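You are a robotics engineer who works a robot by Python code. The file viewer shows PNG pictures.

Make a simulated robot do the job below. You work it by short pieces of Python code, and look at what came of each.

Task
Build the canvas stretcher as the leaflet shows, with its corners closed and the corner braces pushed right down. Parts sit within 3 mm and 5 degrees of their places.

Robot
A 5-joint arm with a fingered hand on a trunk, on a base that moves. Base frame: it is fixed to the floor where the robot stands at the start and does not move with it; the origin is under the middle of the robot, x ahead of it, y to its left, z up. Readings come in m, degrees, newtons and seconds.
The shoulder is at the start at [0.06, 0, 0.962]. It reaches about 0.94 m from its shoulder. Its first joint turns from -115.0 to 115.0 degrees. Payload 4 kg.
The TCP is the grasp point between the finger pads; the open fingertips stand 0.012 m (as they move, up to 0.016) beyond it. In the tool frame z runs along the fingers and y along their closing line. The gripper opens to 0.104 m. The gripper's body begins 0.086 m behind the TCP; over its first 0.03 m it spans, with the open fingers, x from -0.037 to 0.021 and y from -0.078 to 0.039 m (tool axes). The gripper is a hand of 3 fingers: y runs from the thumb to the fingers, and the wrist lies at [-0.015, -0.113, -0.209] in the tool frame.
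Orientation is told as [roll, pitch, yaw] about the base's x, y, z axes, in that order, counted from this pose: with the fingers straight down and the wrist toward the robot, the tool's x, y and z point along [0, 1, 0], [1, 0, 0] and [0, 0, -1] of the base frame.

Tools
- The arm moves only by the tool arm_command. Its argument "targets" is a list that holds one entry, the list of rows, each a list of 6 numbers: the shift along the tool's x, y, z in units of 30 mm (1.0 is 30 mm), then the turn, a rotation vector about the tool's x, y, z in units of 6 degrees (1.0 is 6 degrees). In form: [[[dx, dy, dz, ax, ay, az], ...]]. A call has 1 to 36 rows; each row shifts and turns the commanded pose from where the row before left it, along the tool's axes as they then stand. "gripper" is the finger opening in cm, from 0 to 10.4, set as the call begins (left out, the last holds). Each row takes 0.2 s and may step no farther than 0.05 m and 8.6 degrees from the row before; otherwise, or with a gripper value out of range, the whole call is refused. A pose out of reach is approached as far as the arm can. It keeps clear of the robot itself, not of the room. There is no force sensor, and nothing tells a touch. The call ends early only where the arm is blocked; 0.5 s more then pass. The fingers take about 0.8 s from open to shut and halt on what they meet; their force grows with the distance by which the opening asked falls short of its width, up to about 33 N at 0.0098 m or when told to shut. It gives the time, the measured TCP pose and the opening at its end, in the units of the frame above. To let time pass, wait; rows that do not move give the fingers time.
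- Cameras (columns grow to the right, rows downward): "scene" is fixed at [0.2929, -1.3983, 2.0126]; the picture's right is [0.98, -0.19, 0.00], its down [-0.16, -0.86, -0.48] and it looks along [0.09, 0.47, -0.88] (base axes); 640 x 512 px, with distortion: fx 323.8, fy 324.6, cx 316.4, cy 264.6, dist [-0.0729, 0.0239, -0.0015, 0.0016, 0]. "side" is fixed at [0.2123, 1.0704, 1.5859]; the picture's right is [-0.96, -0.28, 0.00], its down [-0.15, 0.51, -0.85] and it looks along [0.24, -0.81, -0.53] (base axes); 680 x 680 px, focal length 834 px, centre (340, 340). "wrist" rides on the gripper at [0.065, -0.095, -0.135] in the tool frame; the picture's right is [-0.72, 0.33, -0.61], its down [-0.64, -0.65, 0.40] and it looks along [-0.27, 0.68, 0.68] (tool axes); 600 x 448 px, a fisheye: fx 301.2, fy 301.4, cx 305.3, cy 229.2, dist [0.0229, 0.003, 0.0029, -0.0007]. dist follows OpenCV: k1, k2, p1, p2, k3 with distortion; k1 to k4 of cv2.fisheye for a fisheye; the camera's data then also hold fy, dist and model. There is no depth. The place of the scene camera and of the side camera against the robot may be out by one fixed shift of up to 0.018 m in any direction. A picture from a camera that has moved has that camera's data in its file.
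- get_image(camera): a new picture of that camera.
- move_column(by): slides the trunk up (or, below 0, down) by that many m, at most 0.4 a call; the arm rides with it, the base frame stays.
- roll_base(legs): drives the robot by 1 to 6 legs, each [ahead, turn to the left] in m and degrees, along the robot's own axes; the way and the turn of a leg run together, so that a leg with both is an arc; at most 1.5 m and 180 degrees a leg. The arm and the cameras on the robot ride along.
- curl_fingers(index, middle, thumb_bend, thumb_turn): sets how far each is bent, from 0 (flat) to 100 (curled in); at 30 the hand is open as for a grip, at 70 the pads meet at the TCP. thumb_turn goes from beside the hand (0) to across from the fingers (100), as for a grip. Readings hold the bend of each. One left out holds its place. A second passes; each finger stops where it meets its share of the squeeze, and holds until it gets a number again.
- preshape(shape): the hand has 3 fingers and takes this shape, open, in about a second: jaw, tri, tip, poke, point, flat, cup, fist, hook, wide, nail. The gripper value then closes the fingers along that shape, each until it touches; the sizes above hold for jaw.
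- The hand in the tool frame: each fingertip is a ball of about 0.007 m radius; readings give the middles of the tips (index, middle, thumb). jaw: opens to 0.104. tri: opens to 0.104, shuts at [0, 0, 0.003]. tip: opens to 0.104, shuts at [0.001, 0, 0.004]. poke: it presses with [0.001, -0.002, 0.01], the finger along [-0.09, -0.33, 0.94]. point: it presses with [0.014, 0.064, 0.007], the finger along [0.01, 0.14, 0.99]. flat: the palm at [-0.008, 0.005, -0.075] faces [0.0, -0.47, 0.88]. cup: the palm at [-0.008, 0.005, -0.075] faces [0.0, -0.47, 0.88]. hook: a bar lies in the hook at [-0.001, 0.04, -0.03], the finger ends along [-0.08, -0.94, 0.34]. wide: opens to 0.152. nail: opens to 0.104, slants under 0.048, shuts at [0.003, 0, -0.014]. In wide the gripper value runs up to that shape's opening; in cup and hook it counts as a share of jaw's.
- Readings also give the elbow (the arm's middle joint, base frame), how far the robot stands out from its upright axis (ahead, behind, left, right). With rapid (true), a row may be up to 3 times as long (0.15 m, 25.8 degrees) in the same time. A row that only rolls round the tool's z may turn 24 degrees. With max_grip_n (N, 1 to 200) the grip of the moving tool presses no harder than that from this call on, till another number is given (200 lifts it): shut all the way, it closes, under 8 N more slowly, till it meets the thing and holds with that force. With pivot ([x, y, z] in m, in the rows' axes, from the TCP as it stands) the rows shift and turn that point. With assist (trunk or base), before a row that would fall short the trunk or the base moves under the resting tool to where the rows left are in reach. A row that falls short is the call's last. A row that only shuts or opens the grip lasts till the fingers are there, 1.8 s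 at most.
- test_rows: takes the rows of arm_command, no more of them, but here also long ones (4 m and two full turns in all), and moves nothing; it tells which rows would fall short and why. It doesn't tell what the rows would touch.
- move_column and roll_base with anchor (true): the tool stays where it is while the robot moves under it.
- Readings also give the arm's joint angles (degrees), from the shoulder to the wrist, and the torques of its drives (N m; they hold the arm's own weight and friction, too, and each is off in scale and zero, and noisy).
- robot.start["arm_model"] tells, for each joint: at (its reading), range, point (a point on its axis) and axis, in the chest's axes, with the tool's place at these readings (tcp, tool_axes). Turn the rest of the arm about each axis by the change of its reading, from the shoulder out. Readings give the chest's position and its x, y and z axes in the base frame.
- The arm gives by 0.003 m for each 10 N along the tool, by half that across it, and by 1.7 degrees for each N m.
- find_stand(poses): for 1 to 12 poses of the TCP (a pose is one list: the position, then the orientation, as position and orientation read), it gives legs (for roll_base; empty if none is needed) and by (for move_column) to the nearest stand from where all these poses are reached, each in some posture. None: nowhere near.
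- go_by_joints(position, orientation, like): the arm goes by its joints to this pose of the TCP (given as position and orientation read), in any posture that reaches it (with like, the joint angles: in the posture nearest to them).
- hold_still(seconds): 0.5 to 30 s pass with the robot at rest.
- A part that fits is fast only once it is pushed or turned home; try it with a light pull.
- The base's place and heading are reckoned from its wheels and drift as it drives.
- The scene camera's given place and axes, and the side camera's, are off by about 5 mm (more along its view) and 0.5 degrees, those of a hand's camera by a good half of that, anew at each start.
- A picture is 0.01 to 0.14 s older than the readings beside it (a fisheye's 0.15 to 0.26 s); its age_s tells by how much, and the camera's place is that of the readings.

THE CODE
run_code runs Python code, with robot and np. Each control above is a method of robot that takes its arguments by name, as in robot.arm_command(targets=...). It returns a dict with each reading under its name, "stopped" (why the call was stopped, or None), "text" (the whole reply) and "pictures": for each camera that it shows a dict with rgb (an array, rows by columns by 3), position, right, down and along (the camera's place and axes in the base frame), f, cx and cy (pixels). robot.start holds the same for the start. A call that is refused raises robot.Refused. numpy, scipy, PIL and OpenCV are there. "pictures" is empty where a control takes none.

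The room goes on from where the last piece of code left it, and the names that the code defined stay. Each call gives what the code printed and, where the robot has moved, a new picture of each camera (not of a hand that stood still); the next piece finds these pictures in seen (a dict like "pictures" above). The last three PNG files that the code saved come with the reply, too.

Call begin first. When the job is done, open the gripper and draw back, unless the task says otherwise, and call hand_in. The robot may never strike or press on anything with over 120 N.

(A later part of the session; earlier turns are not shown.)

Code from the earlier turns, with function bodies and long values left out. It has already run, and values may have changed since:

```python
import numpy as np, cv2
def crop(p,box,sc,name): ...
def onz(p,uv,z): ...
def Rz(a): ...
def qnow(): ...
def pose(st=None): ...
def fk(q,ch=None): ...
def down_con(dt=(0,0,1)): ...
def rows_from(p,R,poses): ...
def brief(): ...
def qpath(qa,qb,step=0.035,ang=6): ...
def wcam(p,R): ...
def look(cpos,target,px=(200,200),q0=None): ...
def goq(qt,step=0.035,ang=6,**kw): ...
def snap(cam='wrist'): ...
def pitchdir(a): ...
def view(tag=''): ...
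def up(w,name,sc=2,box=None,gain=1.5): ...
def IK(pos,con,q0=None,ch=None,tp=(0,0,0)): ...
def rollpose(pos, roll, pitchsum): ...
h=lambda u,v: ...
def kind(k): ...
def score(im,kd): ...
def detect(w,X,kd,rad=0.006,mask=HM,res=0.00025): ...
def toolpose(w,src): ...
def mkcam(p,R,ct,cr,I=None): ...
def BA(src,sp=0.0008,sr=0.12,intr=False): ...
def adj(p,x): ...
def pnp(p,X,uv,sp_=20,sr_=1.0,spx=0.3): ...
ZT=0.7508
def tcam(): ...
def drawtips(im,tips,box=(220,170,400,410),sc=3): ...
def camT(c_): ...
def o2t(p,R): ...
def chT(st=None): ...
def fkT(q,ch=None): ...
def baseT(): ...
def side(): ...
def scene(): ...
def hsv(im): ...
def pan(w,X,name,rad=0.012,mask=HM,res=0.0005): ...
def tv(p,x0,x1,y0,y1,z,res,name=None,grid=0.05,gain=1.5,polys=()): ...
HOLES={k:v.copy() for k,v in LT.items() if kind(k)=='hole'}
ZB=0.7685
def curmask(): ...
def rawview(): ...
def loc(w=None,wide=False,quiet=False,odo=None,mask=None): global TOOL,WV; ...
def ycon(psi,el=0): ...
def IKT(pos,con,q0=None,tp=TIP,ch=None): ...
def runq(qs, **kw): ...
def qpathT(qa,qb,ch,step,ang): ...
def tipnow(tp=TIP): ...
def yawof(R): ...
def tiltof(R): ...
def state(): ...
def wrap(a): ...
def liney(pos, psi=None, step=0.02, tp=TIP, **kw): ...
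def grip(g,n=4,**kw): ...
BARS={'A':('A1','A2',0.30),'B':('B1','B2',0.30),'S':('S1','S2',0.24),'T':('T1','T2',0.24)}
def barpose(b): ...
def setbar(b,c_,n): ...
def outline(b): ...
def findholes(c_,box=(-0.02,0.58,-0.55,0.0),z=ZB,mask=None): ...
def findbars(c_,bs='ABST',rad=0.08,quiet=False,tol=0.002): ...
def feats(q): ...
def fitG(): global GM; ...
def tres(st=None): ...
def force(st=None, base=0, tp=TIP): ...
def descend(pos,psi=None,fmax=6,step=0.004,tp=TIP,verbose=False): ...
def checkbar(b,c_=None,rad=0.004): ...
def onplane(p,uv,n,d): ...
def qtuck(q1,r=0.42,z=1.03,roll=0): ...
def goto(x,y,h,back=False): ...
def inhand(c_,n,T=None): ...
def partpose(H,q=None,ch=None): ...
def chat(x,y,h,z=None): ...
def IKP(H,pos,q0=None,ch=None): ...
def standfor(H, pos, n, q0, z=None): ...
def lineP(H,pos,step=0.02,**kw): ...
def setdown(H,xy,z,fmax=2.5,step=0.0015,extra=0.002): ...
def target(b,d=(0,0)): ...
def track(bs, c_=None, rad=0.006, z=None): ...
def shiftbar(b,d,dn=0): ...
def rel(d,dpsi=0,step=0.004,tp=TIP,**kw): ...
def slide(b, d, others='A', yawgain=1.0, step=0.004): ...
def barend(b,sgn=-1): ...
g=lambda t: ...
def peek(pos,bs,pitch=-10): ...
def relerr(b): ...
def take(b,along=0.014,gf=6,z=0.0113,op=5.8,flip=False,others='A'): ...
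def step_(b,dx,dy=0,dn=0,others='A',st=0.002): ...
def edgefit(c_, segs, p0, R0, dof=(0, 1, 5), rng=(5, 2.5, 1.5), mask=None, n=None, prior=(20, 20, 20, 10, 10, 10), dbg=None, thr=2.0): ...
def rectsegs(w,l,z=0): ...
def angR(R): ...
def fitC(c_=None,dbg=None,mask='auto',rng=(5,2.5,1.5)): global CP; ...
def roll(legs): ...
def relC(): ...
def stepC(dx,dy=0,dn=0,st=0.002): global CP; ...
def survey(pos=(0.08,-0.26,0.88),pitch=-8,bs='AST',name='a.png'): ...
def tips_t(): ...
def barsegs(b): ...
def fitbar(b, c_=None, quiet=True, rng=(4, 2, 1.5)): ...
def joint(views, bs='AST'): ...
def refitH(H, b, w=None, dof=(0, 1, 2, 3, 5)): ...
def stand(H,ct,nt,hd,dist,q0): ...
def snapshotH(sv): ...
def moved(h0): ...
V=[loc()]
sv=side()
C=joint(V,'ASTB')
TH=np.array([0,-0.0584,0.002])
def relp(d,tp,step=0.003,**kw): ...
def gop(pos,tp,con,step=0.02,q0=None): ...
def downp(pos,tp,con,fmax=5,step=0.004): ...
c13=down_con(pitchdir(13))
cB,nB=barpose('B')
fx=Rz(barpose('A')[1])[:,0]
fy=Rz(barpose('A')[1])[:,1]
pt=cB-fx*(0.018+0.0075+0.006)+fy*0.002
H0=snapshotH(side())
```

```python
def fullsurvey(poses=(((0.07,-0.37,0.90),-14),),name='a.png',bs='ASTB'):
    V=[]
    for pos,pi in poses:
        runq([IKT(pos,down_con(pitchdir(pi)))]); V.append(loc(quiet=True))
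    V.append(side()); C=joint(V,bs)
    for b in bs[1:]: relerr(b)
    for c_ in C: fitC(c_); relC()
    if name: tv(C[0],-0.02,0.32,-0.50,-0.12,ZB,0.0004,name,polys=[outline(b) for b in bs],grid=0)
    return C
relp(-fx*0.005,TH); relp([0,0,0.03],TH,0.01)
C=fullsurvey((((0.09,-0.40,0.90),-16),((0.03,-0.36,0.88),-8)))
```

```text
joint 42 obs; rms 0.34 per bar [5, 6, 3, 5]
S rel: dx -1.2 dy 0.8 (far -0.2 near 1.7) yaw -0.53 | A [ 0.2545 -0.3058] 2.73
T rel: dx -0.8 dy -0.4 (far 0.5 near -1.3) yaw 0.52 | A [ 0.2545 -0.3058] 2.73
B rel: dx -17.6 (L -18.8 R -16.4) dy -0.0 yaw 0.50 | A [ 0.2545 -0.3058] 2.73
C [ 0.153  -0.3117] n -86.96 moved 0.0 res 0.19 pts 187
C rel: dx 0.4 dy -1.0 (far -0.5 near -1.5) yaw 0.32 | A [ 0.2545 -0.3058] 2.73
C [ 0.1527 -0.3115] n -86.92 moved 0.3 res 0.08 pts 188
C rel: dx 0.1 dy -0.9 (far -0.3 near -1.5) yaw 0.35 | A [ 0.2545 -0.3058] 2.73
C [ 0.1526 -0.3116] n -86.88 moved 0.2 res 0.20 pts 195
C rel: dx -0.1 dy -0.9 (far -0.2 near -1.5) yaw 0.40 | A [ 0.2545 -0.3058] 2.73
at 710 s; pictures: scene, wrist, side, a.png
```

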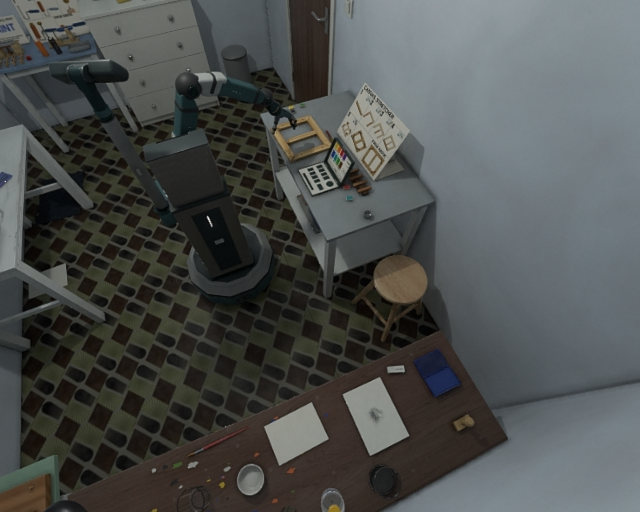

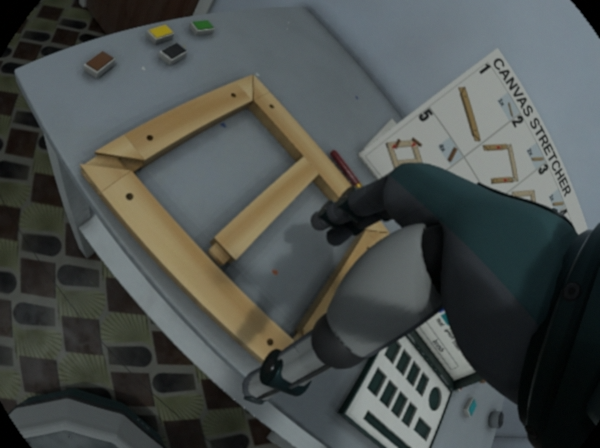

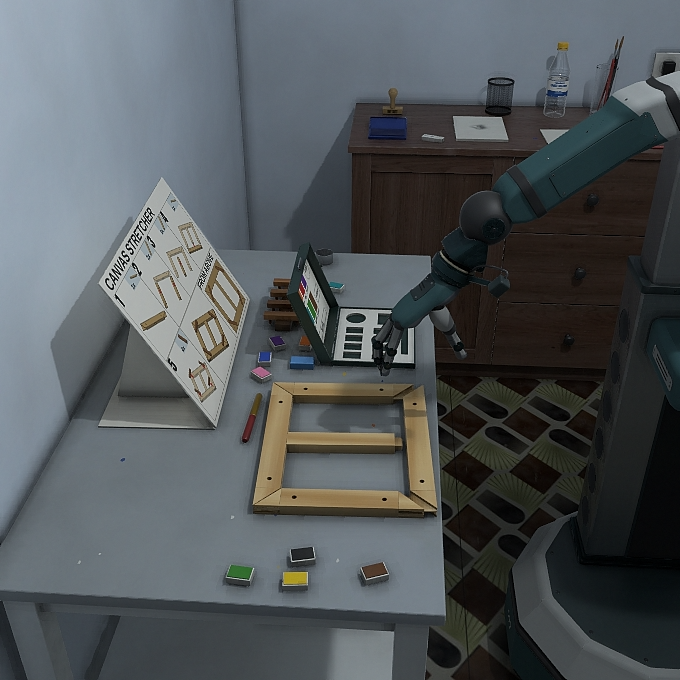

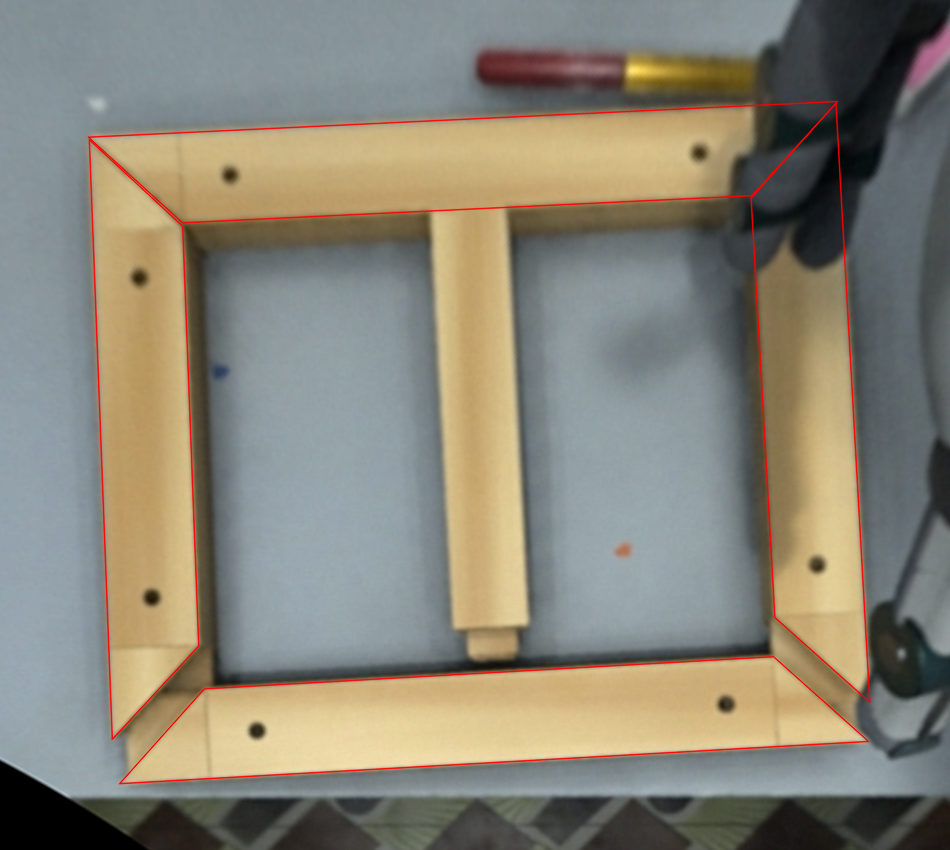

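```python
cB,nB=barpose('B'); pt=cB-fx*(0.018+0.0075+0.005)+fy*0.006
runq([IKT([pt[0],pt[1],ZT+0.07],c13,tp=TH)]); gop([pt[0],pt[1],ZT+0.034],TH,c13); loc(); assert checkbar('B')
assert downp([pt[0],pt[1],ZT+0.011],TH,c13); loc(); print(fitbar('B')); relerr('B'); H0=snapshotH(side()); print(list(H0))
for i in range(12):
    relp(fx*0.0025-fy*0.0002,TH,0.0015); sv=side(); print(track('B',sv),force(tp=TH).round(1)); loc(quiet=True); fitbar('B'); e,y=relerr('B')
    if moved(H0)>1.5 or e[0]>-0.0005: break
crop(sv,(240,370,460,530),5,'a.png')
```

```text
loc n 5 res {'yellow': 1.0} corr [ 0.18 -0.14  0.18 -0.01 -0.   -0.03  0.18 -0.14 -0.01] tool [ 0.0562 -0.294   0.8006] [  0.07 -13.04  17.17]
check {'B1': array([ 0.5, -0.1]), 'B2': None}
loc n 6 res {'yellow': 2.0, 'blue3': 0.9} corr [ 0.17  0.03 -0.53  0.03 -0.02 -0.05  0.17  0.03 -0.01] tool [ 0.0574 -0.2943  0.7764] [  0.01 -13.04  17.1 ]
['B1', 'B2']
B rel: dx -17.1 (L -18.0 R -16.2) dy 0.3 yaw 0.40 | A [ 0.2545 -0.3058] 2.73
['A1', 'A2', 'S1', 'S2', 'T1', 'T2']
{'B': ['B1']} [-1.7 -0.9  3.1]
B rel: dx -17.2 (L -18.1 R -16.4) dy 0.3 yaw 0.38 | A [ 0.2545 -0.3058] 2.73
{'B': ['B1']} [-0.7 -0.4  1.1]
B rel: dx -17.3 (L -18.3 R -16.2) dy 0.0 yaw 0.46 | A [ 0.2545 -0.3058] 2.73
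{'B': ['B1']} [-0.9  0.1  0.5]
B rel: dx -16.3 (L -17.0 R -15.5) dy -0.3 yaw 0.34 | A [ 0.2545 -0.3058] 2.73
LEN B 0.1851273786788947
{'B': ['B1', 'B2']} [ 0.5  0.3 -1.3]
B rel: dx -12.7 (L -12.2 R -13.1) dy 1.4 yaw -0.20 | A [ 0.2545 -0.3058] 2.73
LEN B 0.18537690408408675
{'B': ['B1', 'B2']} [-0.7  0.3  1.1]
B rel: dx -10.0 (L -8.7 R -11.2) dy 1.2 yaw -0.55 | A [ 0.2545 -0.3058] 2.73
LEN B 0.18185356774299397
{'B': ['B1', 'B2']} [-1.   0.1  1.2]
B rel: dx -7.9 (L -6.0 R -9.7) dy 2.5 yaw -0.81 | A [ 0.2545 -0.3058] 2.73
{'B': ['B1', 'B2']} [-0.9 -1.2  1.8]
B rel: dx -4.6 (L -1.8 R -7.4) dy -1.0 yaw -1.22 | A [ 0.2545 -0.3058] 2.73
MOVED {'T1': array([ 1. , -1.5])}
at 740 s; pictures: scene, wrist, side, a.png
```

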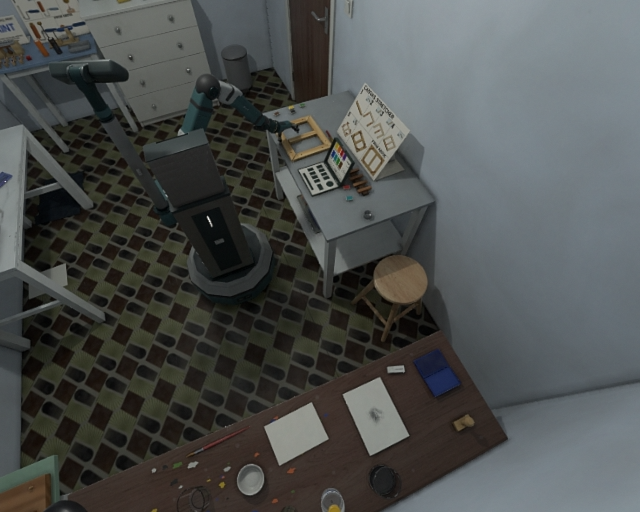

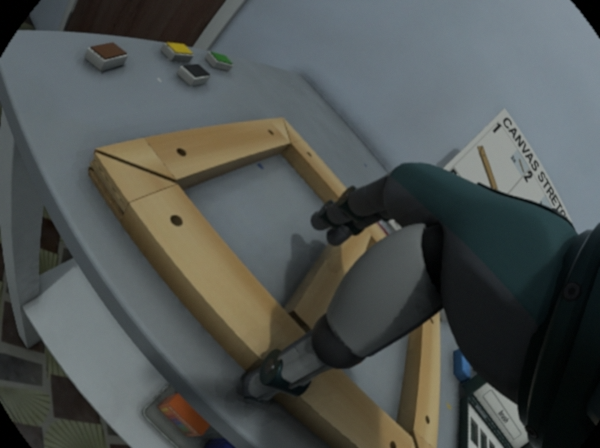

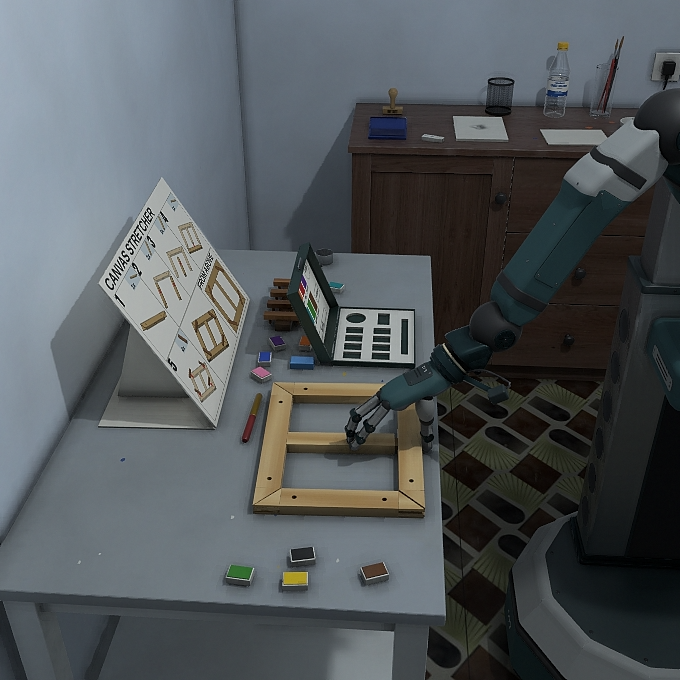

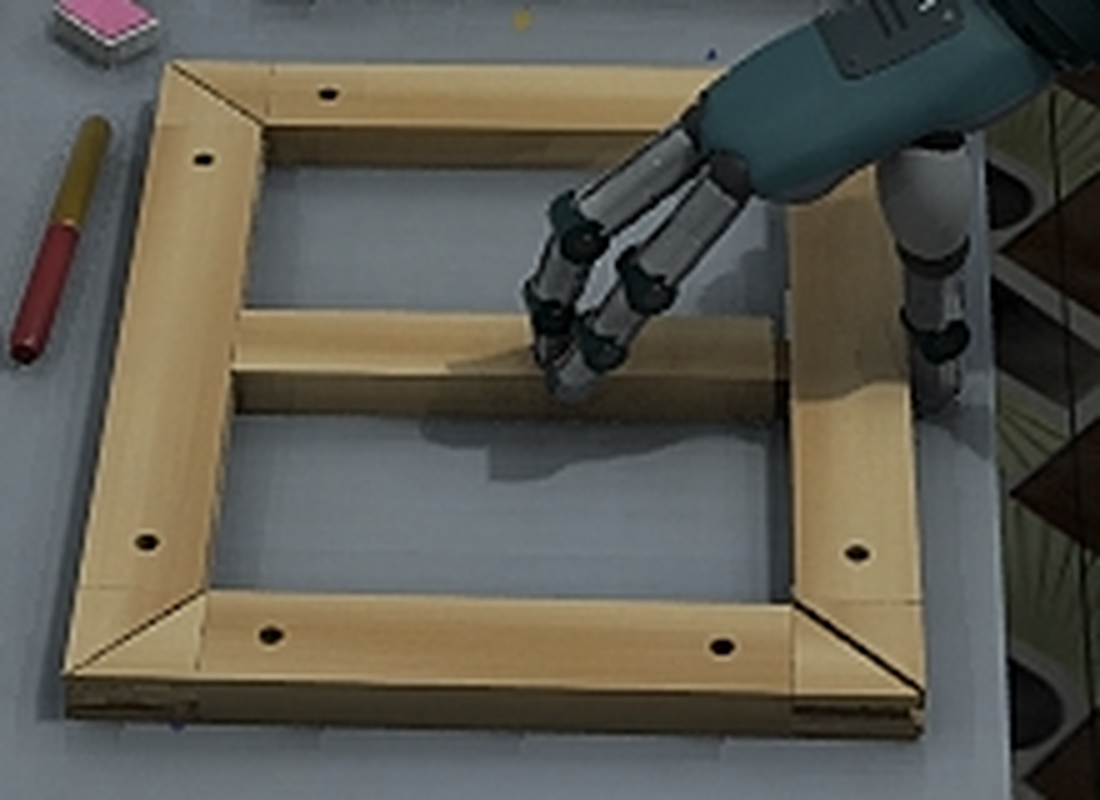

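```python
relp(-fx*0.005,TH); relp([0,0,0.03],TH,0.01)
C=fullsurvey((((0.09,-0.42,0.90),-16),))
```

```text
joint 31 obs; rms 0.41 per bar [4, 4, 3, 4]
S rel: dx -1.2 dy 0.8 (far -0.1 near 1.7) yaw -0.53 | A [ 0.2545 -0.3059] 2.74
T rel: dx -0.6 dy -0.6 (far 0.4 near -1.6) yaw 0.56 | A [ 0.2545 -0.3059] 2.74
B rel: dx -5.0 (L -2.2 R -7.8) dy -0.5 yaw -1.20 | A [ 0.2545 -0.3059] 2.74
C [ 0.1528 -0.3114] n -87.03 moved 0.3 res 0.08 pts 188
C rel: dx 0.2 dy -0.7 (far -0.3 near -1.1) yaw 0.23 | A [ 0.2545 -0.3059] 2.74
C [ 0.1525 -0.3114] n -87.06 moved 0.4 res 0.21 pts 193
C rel: dx -0.2 dy -0.6 (far -0.3 near -1.0) yaw 0.19 | A [ 0.2545 -0.3059] 2.74
at 747 s; pictures: scene, wrist, side, a.png
```

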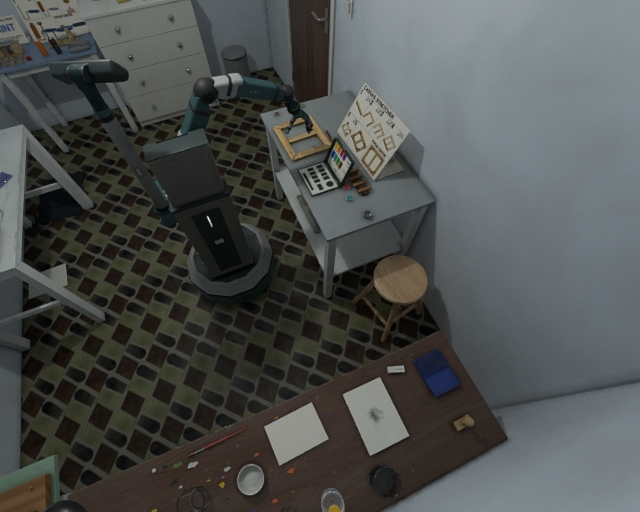

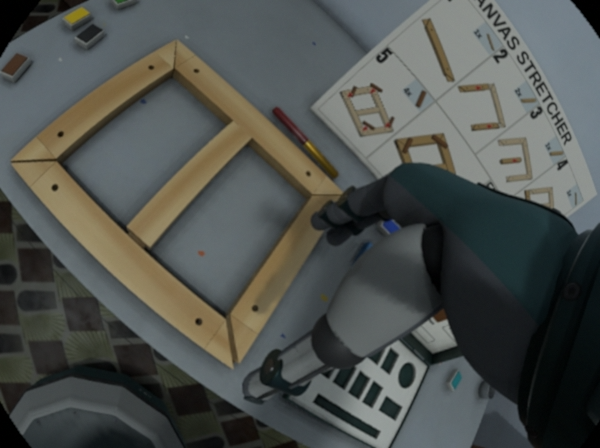

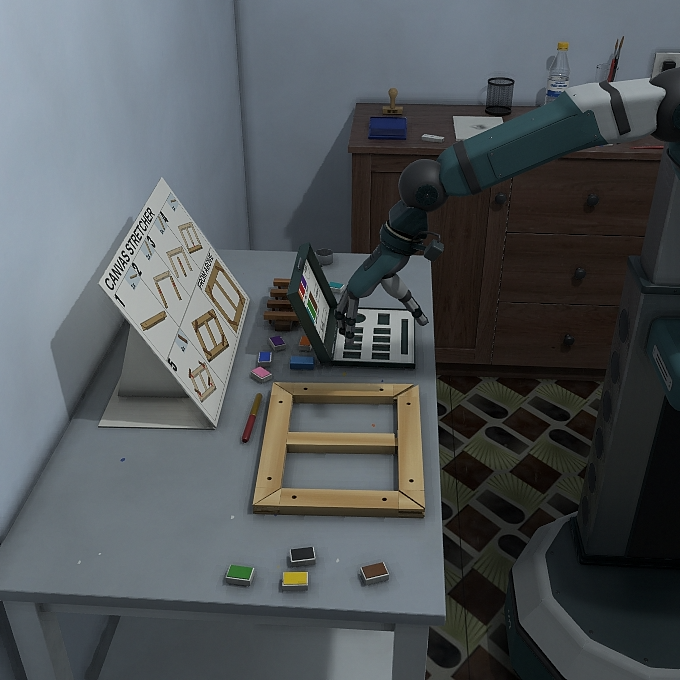

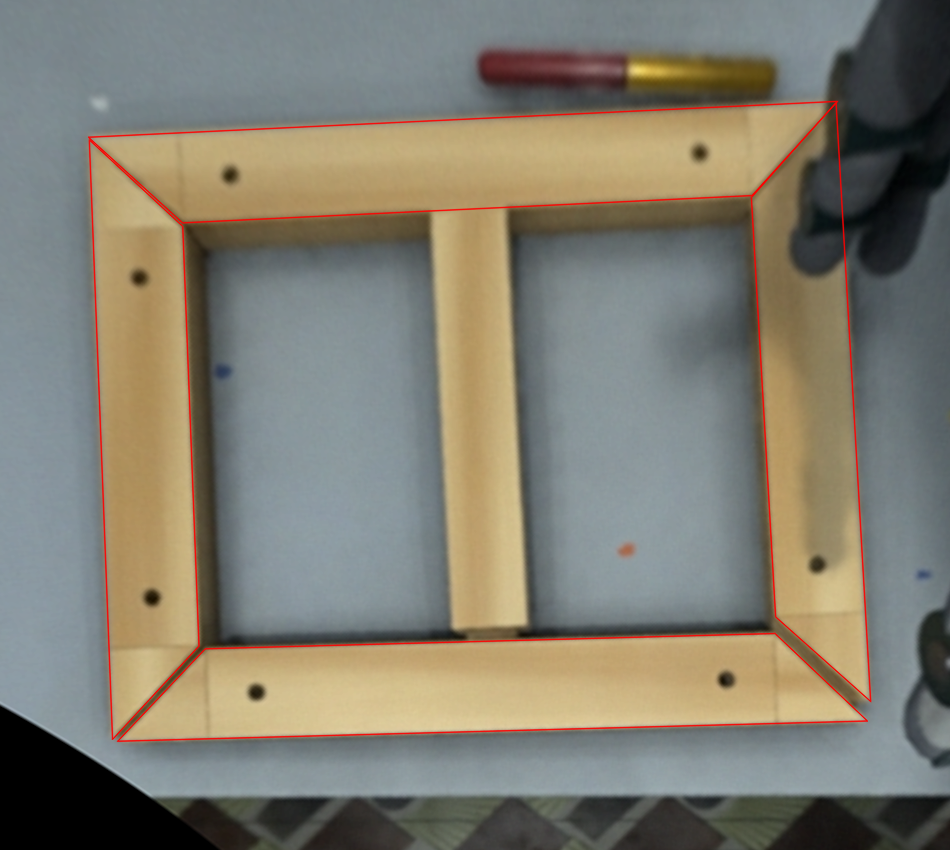

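```python
cB,nB=barpose('B'); pt=cB-fx*(0.018+0.0075+0.005)-fy*0.028
runq([IKT([pt[0],pt[1],ZT+0.07],c13,tp=TH)]); gop([pt[0],pt[1],ZT+0.034],TH,c13); loc(); assert checkbar('B')
assert downp([pt[0],pt[1],ZT+0.0115],TH,c13); H0=snapshotH(side()); H0={k:v for k,v in H0.items() if k[0]=='A'}; print(list(H0))
for i in range(10):
    relp(fx*0.002,TH,0.001); loc(quiet=True); print(fitbar('B'),force(tp=TH).round(1)); e,y=relerr('B')
    if moved(H0)>1.2: break
relp(-fx*0.005,TH); relp([0,0,0.03],TH,0.01)
C=fullsurvey((((0.09,-0.43,0.90),-16),))
```

```text
loc n 6 res {'yellow': 1.8} corr [ 0.2  -0.01  0.36  0.01  0.   -0.    0.2  -0.01 -0.  ] tool [ 0.0716 -0.3333  0.7988] [  0.   -12.75  12.96]
check {'B1': array([ 0.5, -0. ]), 'B2': array([ 0.4, -0.1])}
['A1', 'A2']
['B1', 'B2'] [ 0.3  0.4 -0.7]
B rel: dx -4.4 (L -1.7 R -7.2) dy -0.4 yaw -1.20 | A [ 0.2545 -0.3059] 2.74
['B1', 'B2'] [-0.   0.1 -0.2]
B rel: dx -4.5 (L -1.7 R -7.4) dy -0.6 yaw -1.23 | A [ 0.2545 -0.3059] 2.74
['B1', 'B2'] [-0.1  0.1  0.2]
B rel: dx -4.6 (L -1.8 R -7.3) dy -0.5 yaw -1.20 | A [ 0.2545 -0.3059] 2.74
['B1', 'B2'] [-0.3 -0.2  0.4]
B rel: dx -2.6 (L -1.8 R -3.4) dy -0.5 yaw -0.35 | A [ 0.2545 -0.3059] 2.74
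['B1', 'B2'] [ 0.1  0.  -0. ]
B rel: dx -1.4 (L -1.7 R -1.0) dy -0.5 yaw 0.14 | A [ 0.2545 -0.3059] 2.74
['B1', 'B2'] [-0.1  0.3 -0.8]
B rel: dx 0.0 (L -0.4 R 0.5) dy -0.6 yaw 0.20 | A [ 0.2545 -0.3059] 2.74
['B1', 'edges 169 0.14'] [-1.   0.3 -0. ]
B rel: dx 5.4 (L 3.0 R 7.7) dy 0.1 yaw 1.03 | A [ 0.2545 -0.3059] 2.74
MOVED {'A1': array([3.6, 1. ])}
joint 27 obs; rms 0.38 per bar [2, 4, 0, 4]
S rel: dx -2.1 dy -2.5 (far 0.1 near -5.1) yaw 1.46 | A [ 0.2554 -0.305 ] 1.21
T rel: dx 2.1 dy -4.1 (far -0.4 near -7.8) yaw 2.10 | A [ 0.2554 -0.305 ] 1.21
B rel: dx 4.1 (L -1.9 R 10.1) dy -6.2 yaw 2.60 | A [ 0.2554 -0.305 ] 1.21
C [ 0.1564 -0.3103] n -86.92 moved 4.1 res 0.08 pts 186
C rel: dx 2.9 dy -3.2 (far -0.1 near -6.3) yaw 1.87 | A [ 0.2554 -0.305 ] 1.21
C [ 0.157  -0.3098] n -86.90 moved 0.7 res 0.21 pts 185
C rel: dx 3.5 dy -2.7 (far 0.4 near -5.8) yaw 1.89 | A [ 0.2554 -0.305 ] 1.21
at 778 s; pictures: scene, wrist, side, a.png
```

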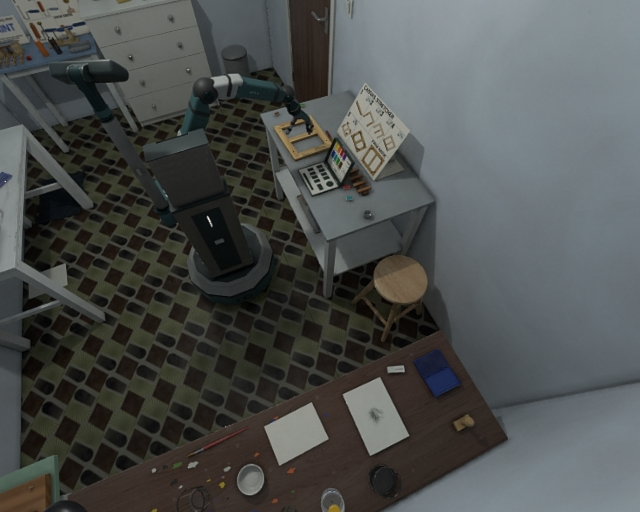

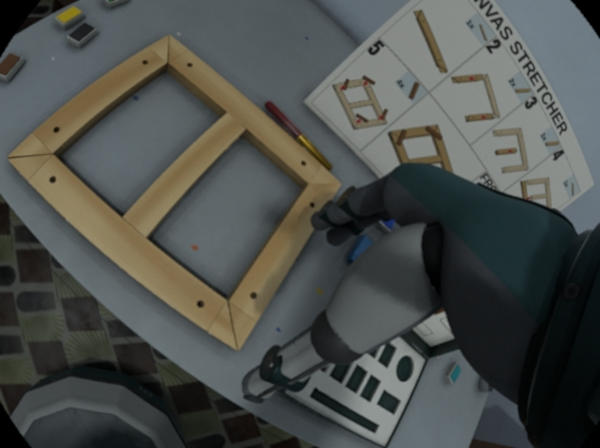

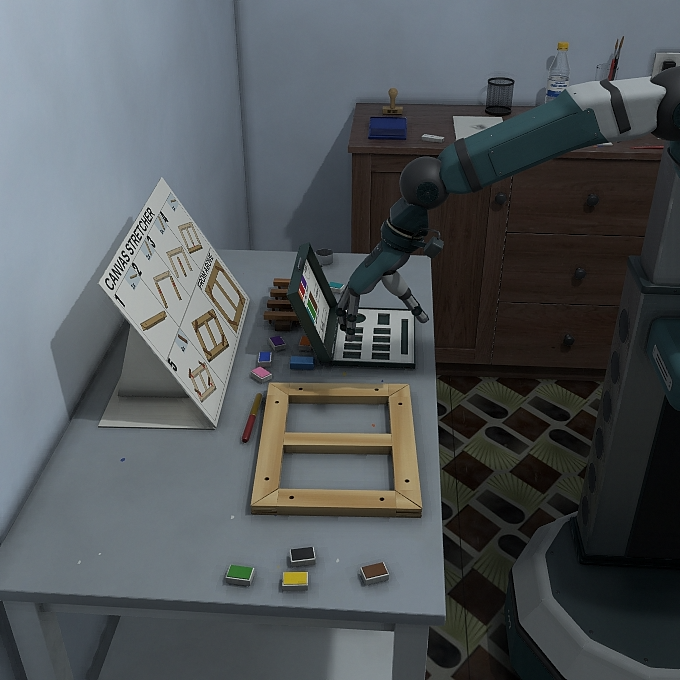

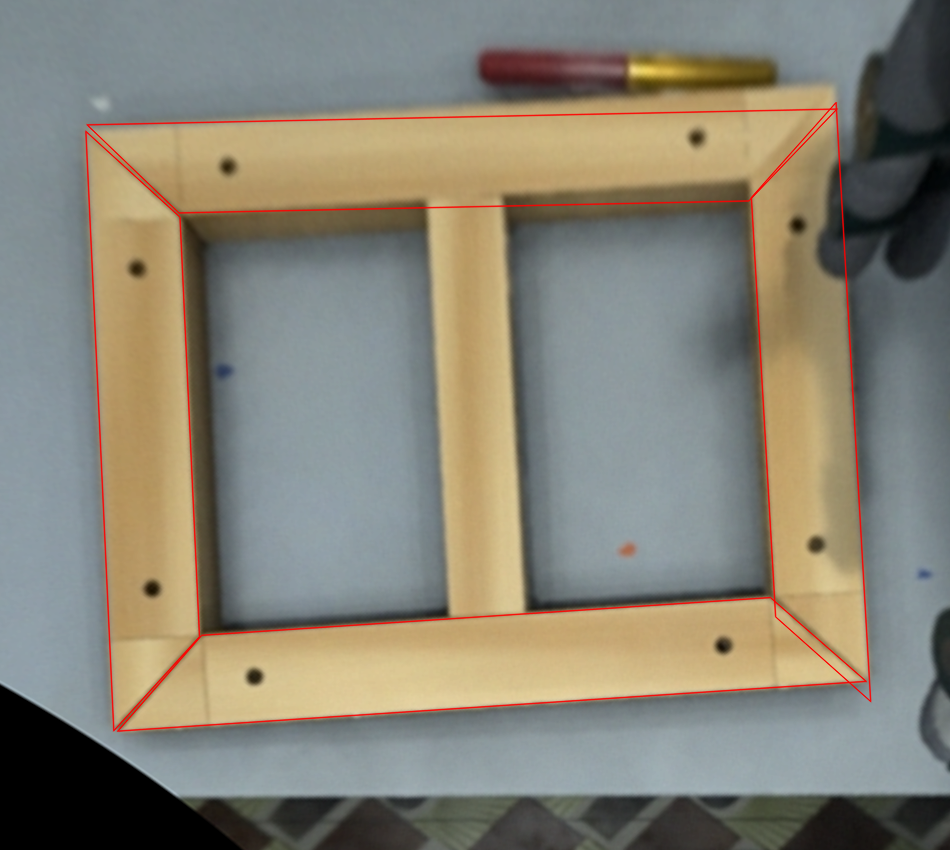

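```python
findbars(WV,'ASTB',rad=0.02)
def corners():
    out={}
    for nm,(b1,s1),(b2,s2) in [('BL',('A',1),('S',-1)),('BR',('A',-1),('T',1)),('FL',('B',-1),('S',1)),('FR',('B',1),('T',-1))]:
        c1,n1=barpose(b1);c2,n2=barpose(b2)
        m1=c1+Rz(n1)@np.array([0,s1*(BARS[b1][2]/2-0.018),0]); m2=c2+Rz(n2)@np.array([0,s2*(BARS[b2][2]/2-0.018),0])
        h1=c1+Rz(n1)@np.array([0,s1*(BARS[b1][2]/2-0.056),0]); h2=c2+Rz(n2)@np.array([0,s2*(BARS[b2][2]/2-0.056),0]); out[nm]=(h1,h2)
        d=m2-m1; print(nm,'gapX %.1f gapY %.1f  angle %.2f  hole dist %.2f'%(-(d@Rz(n1)[:,0])*1e3,d@Rz(n2)[:,0]*1e3,abs(wrap(n2-n1))-90,np.linalg.norm(h1-h2)*1e3))
    return out
C=fullsurvey((((0.09,-0.43,0.90),-16),((0.13,-0.40,0.92),-25))); CN=corners()
```

```text
A c [ 0.2592 -0.3047] n 3.53 moved 7.6 len 187.9
S c [ 0.1486 -0.1777] n 92.67 moved 0.1 len 128.1
T c [ 0.1661 -0.4427] n -86.66 moved 7.8 len 128.0
B c [ 0.0556 -0.3153] n -176.22 moved 0.1 len 187.9
joint 44 obs; rms 0.5 per bar [6, 6, 5, 6]
S rel: dx -0.5 dy 1.8 (far 0.2 near 3.3) yaw -0.88 | A [ 0.2593 -0.3049] 3.55
T rel: dx 0.5 dy 0.4 (far -0.1 near 0.9) yaw -0.29 | A [ 0.2593 -0.3049] 3.55
B rel: dx 0.3 (L -0.4 R 0.9) dy 2.2 yaw 0.28 | A [ 0.2593 -0.3049] 3.55
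C [ 0.1564 -0.3102] n -86.95 moved 0.7 res 0.05 pts 185
C rel: dx -1.0 dy 1.1 (far 0.2 near 1.9) yaw -0.50 | A [ 0.2593 -0.3049] 3.55
C [ 0.1565 -0.3103] n -86.91 moved 0.1 res 0.15 pts 190
C rel: dx -0.9 dy 1.0 (far 0.3 near 1.8) yaw -0.46 | A [ 0.2593 -0.3049] 3.55
C [ 0.1571 -0.3099] n -86.91 moved 0.7 res 0.20 pts 185
C rel: dx -0.3 dy 1.3 (far 0.6 near 2.1) yaw -0.46 | A [ 0.2593 -0.3049] 3.55
BL gapX 0.5 gapY 0.2  angle -0.88  hole dist 54.70
BR gapX -0.5 gapY 0.1  angle 0.29  hole dist 53.32
FL gapX -0.1 gapY 1.2  angle 1.15  hole dist 53.94
FR gapX -0.4 gapY 1.3  angle -0.57  hole dist 54.65
at 780 s; pictures: scene, wrist, side, a.png
```

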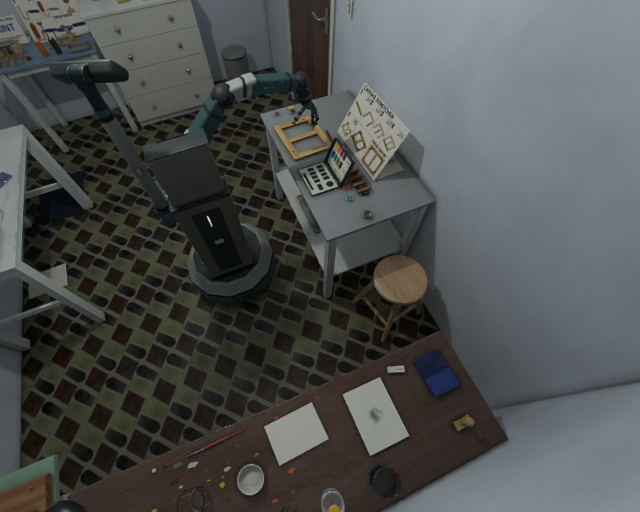

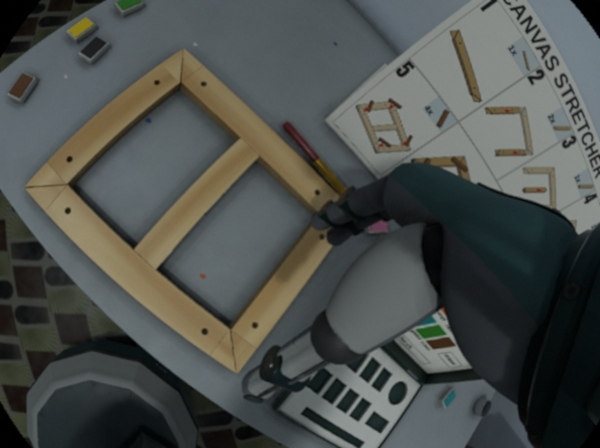

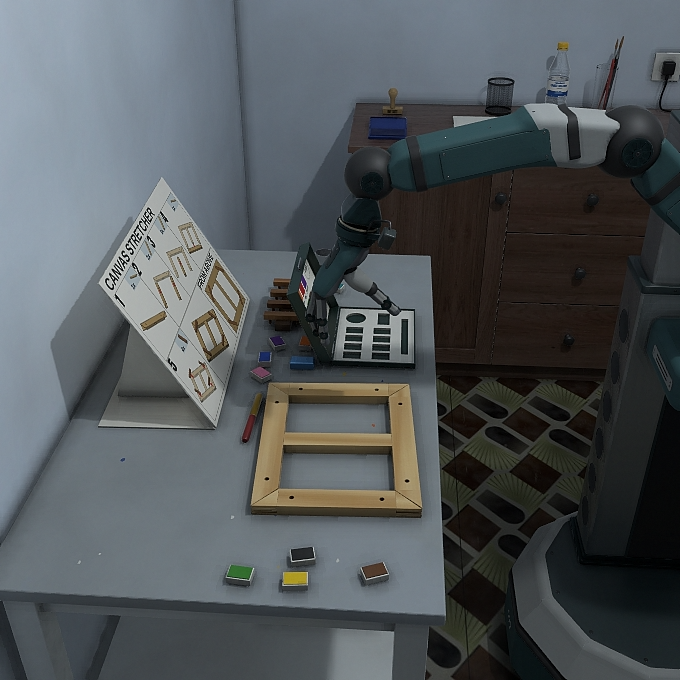

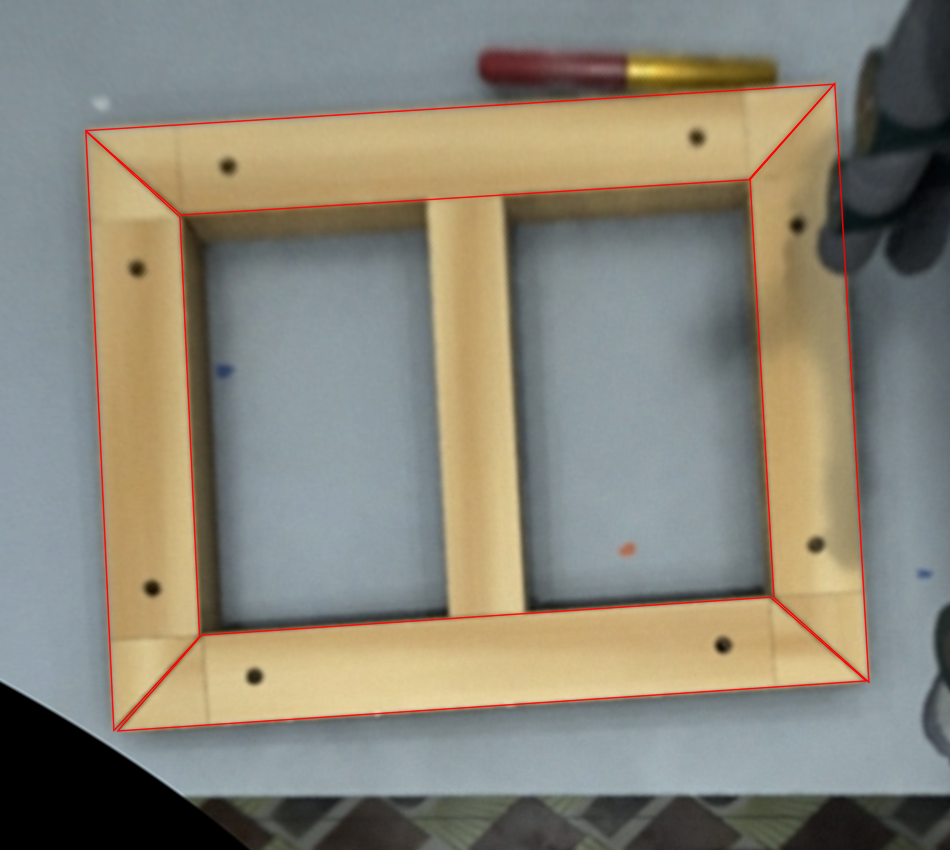

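```python
fx=Rz(barpose('A')[1])[:,0]; fy=Rz(barpose('A')[1])[:,1]
cS,nS=barpose('S'); pt=cS-fx*0.070+Rz(nS)[:,0]*(0.018+0.0075+0.004)
runq([IKT([pt[0],pt[1],ZT+0.08],c13,tp=TH)]); gop([pt[0],pt[1],ZT+0.034],TH,c13); loc(); checkbar('S'); sv=side(); assert checkbar('S',sv) 
assert downp([pt[0],pt[1],ZT+0.0115],TH,c13); sv=side()
def snapall(sv):
    o={}
    for k in HOLES:
        u=detect(sv,HOLES[k],'hole',rad=0.006,mask=None)
        if u is not None: o[k]=onz(sv,u,ZB)[0]
    return o
H0=snapall(sv); print(list(H0))
for i in range(12):
    relp(-fy*0.0012,TH,0.0004); H1=snapall(side()); d={k:(Rz(3.5).T@(H1[k]-H0[k]))[:2].round(5)*1e3 for k in H1 if k in H0}; print(i,{k:v.round(1).tolist() for k,v in d.items()})
    if d['T1'][1]<-0.5 or d.get('B2',[0,0])[1]<-1.9: break
```

```text
loc n 4 res {} corr [ 0.11  0.01  0.56  0.01 -0.01 -0.04  0.11  0.01 -0.01] tool [ 0.1272 -0.1224  0.8005] [  0.43 -13.1   28.64]
check {'S1': None, 'S2': array([ 0.3, -0.2])}
check {'S1': array([-0.3,  0.2]), 'S2': None}
['A1', 'A2', 'B1', 'S1', 'T1', 'T2']
0 {'A1': [-0.0, 0.0], 'A2': [-0.0, 0.0], 'B1': [-0.0, -0.0], 'S1': [-0.0, -0.0], 'T1': [0.0, 0.0], 'T2': [-0.0, -0.0]}
1 {'A1': [0.0, 0.0], 'A2': [-0.0, -0.0], 'B1': [-0.2, -0.0], 'S1': [0.1, -0.0], 'T1': [-0.0, 0.0], 'T2': [-0.0, -0.0]}
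2 {'A1': [-0.0, -0.0], 'A2': [0.0, 0.0], 'B1': [-0.1, -0.9], 'S1': [0.2, -0.2], 'T1': [-0.0, 0.0], 'T2': [-0.0, -0.0]}
3 {'A1': [0.0, 0.0], 'A2': [-0.0, 0.0], 'B1': [-0.1, -2.2], 'S1': [0.2, -0.9], 'T1': [-0.2, -0.6], 'T2': [0.0, -0.0]}
at 792 s; pictures: scene, wrist, side
```

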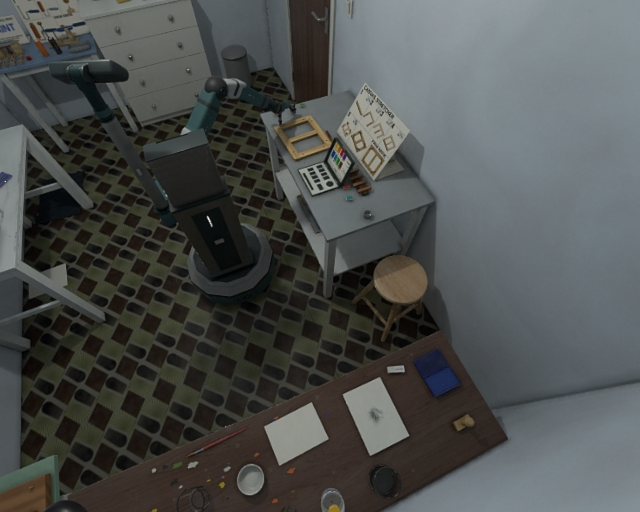

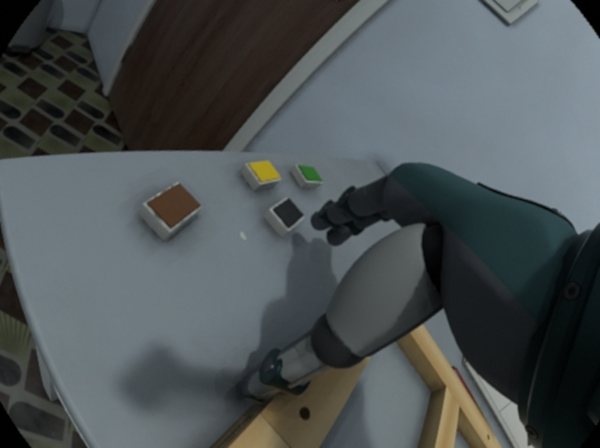

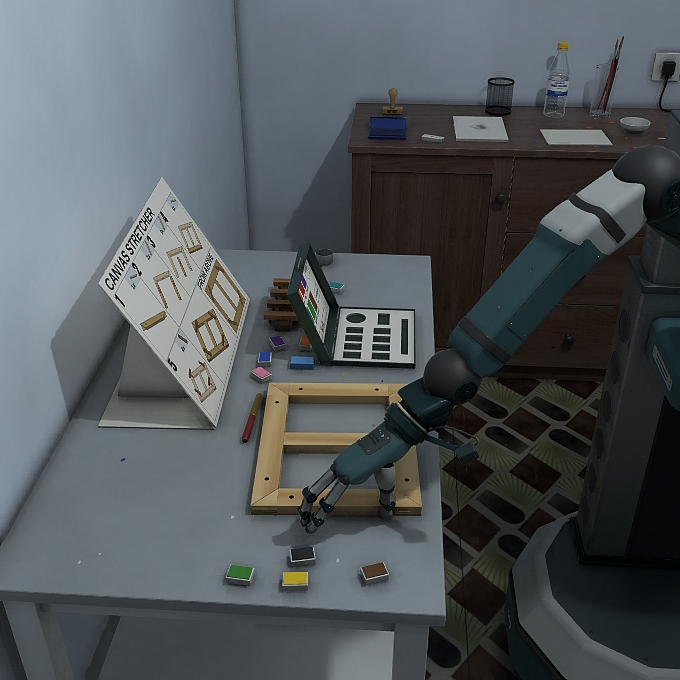

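```python
relp(fy*0.005,TH); relp([0,0,0.04],TH,0.01)
C=fullsurvey((((0.09,-0.43,0.90),-16),((0.12,-0.44,0.93),-25))); CN=corners()
```

```text
joint 46 obs; rms 0.48 per bar [6, 6, 6, 6]
S rel: dx -0.3 dy -0.3 (far -0.0 near -0.7) yaw 0.19 | A [ 0.2593 -0.3048] 3.56
T rel: dx 0.5 dy 0.1 (far 0.1 near 0.1) yaw -0.00 | A [ 0.2593 -0.3048] 3.56
B rel: dx -0.0 (L -0.4 R 0.4) dy -0.2 yaw 0.16 | A [ 0.2593 -0.3048] 3.56
C [ 0.1564 -0.311 ] n -86.40 moved 1.3 res 0.09 pts 188
C rel: dx -1.1 dy 0.2 (far 0.3 near 0.1) yaw 0.04 | A [ 0.2593 -0.3048] 3.56
C [ 0.1563 -0.3111] n -86.44 moved 0.1 res 0.08 pts 187
C rel: dx -1.1 dy 0.1 (far 0.1 near 0.1) yaw -0.00 | A [ 0.2593 -0.3048] 3.56
C [ 0.1571 -0.3107] n -85.87 moved 0.9 res 0.09 pts 186
C rel: dx -0.4 dy 0.5 (far 1.5 near -0.4) yaw 0.57 | A [ 0.2593 -0.3048] 3.56
BL gapX 0.3 gapY -0.0  angle 0.19  hole dist 53.86
BR gapX -0.5 gapY -0.1  angle 0.00  hole dist 53.34
FL gapX 0.1 gapY -0.5  angle -0.03  hole dist 53.43
FR gapX 0.1 gapY -0.3  angle -0.17  hole dist 53.70
at 800 s; pictures: scene, wrist, side, a.png
```

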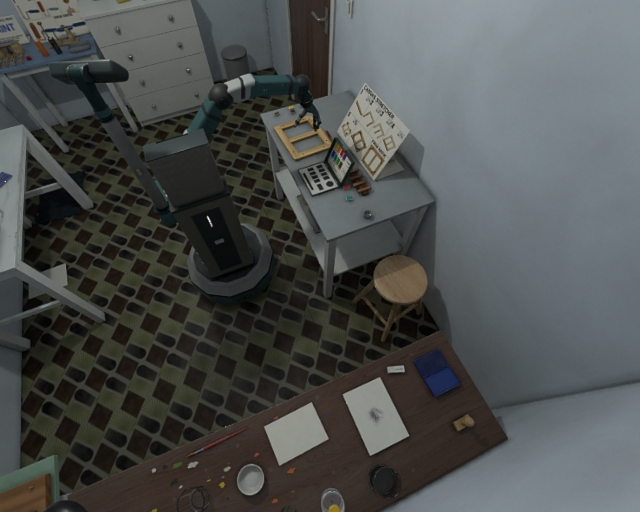

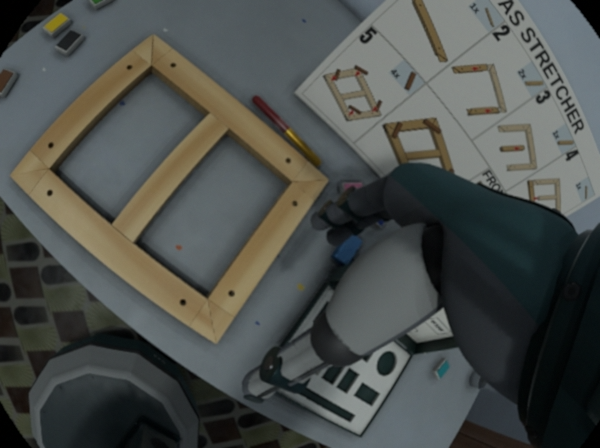

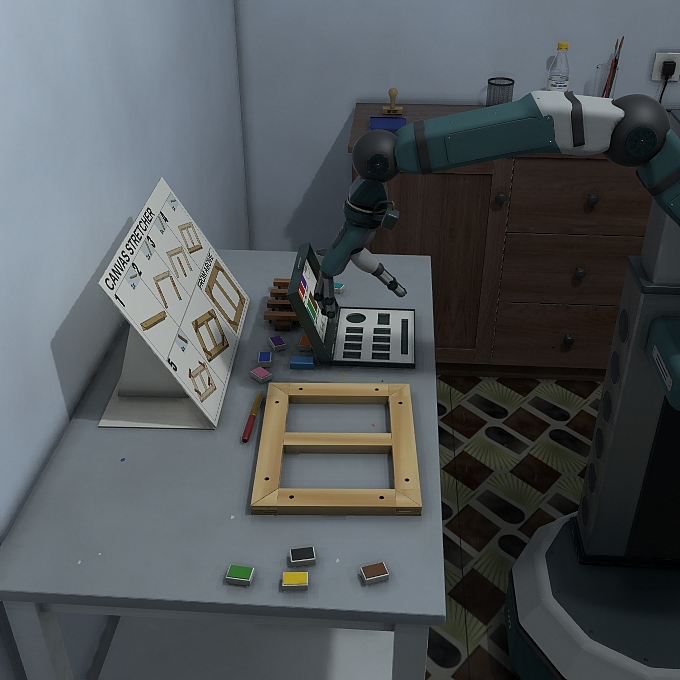

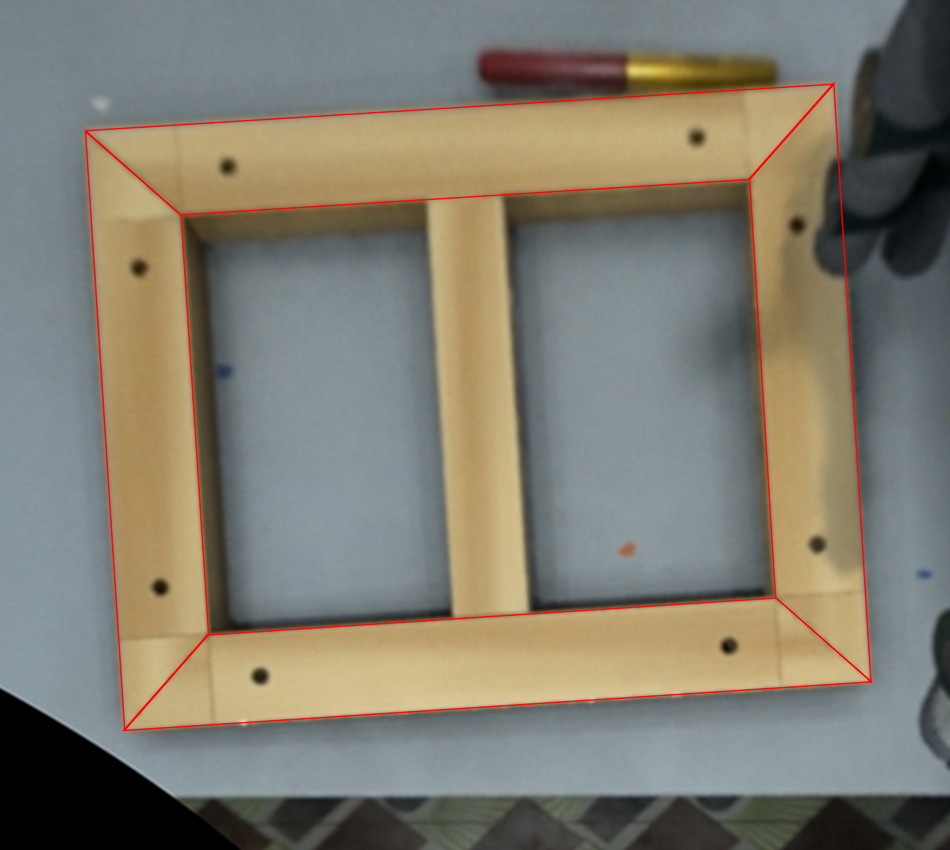

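```python
FIXED=set(HOLES); HF={k:v.copy() for k,v in HOLES.items()}
for k,(a,b) in CN.items(): d=b-a; print(k,(a+b)/2,np.degrees(np.arctan2(d[1],d[0])))
runq([qtuck(88,0.44,1.0)])
goto(-0.395,-0.70,90,back=True)
runq([IKT([0.16,-0.86,0.97],down_con(pitchdir(-8)))]); runq([IKT([0.27,-0.87,0.88],down_con(pitchdir(-8)))]); loc(wide=True); W1=loc(wide=True); print(baseT())
tv(WV,0.20,0.35,-0.86,-0.66,0.775,0.00018,'a.png',grid=0.01)
runq([IKT([0.25,-0.90,0.84],down_con(pitchdir(12)))]); W2=loc(); up(WV,'b.png',5,(0,120,260,340),1.8)
```

```text
BL [ 0.2332 -0.1933  0.7685] 138.89072593181854
BR [ 0.2476 -0.4187  0.7685] -131.16560029104215
FL [ 0.0674 -0.2039  0.7685] 48.270974380704715
FR [ 0.082  -0.4291  0.7685] -41.09263556640442
base [-0.3952 -0.7091 89.7229] None
Traceback (most recent call last):
  File "code75", line 6, in <module>
    runq([IKT([0.16,-0.86,0.97],down_con(pitchdir(-8)))]); runq([IKT([0.27,-0.87,0.88],down_con(pitchdir(-8)))]); loc(wide=True); W1=loc(wide=True); print(baseT())
          ~~~^^^^^^^^^^^^^^^^^^^^^^^^^^^^^^^^^^^^^^^^^^
  File "code17", line 45, in IKT
    def IKT(pos,con,q0=None,tp=TIP,ch=None): return IK(pos,con,q0,ch or chT(),tp)
                                                    ~~^^^^^^^^^^^^^^^^^^^^^^^^^^^
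  File "code9", line 4, in IK
    if e>2e-3: raise Exception('IK fail %s %s'%(q,e))
               ^^^^^^^^^^^^^^^^^^^^^^^^^^^^^^^^^^^^^^
Exception: IK fail [111.6     22.3316  84.1196  44.5784  -2.6191] 0.02610972370167497
at 806 s; pictures: scene, wrist, side
```

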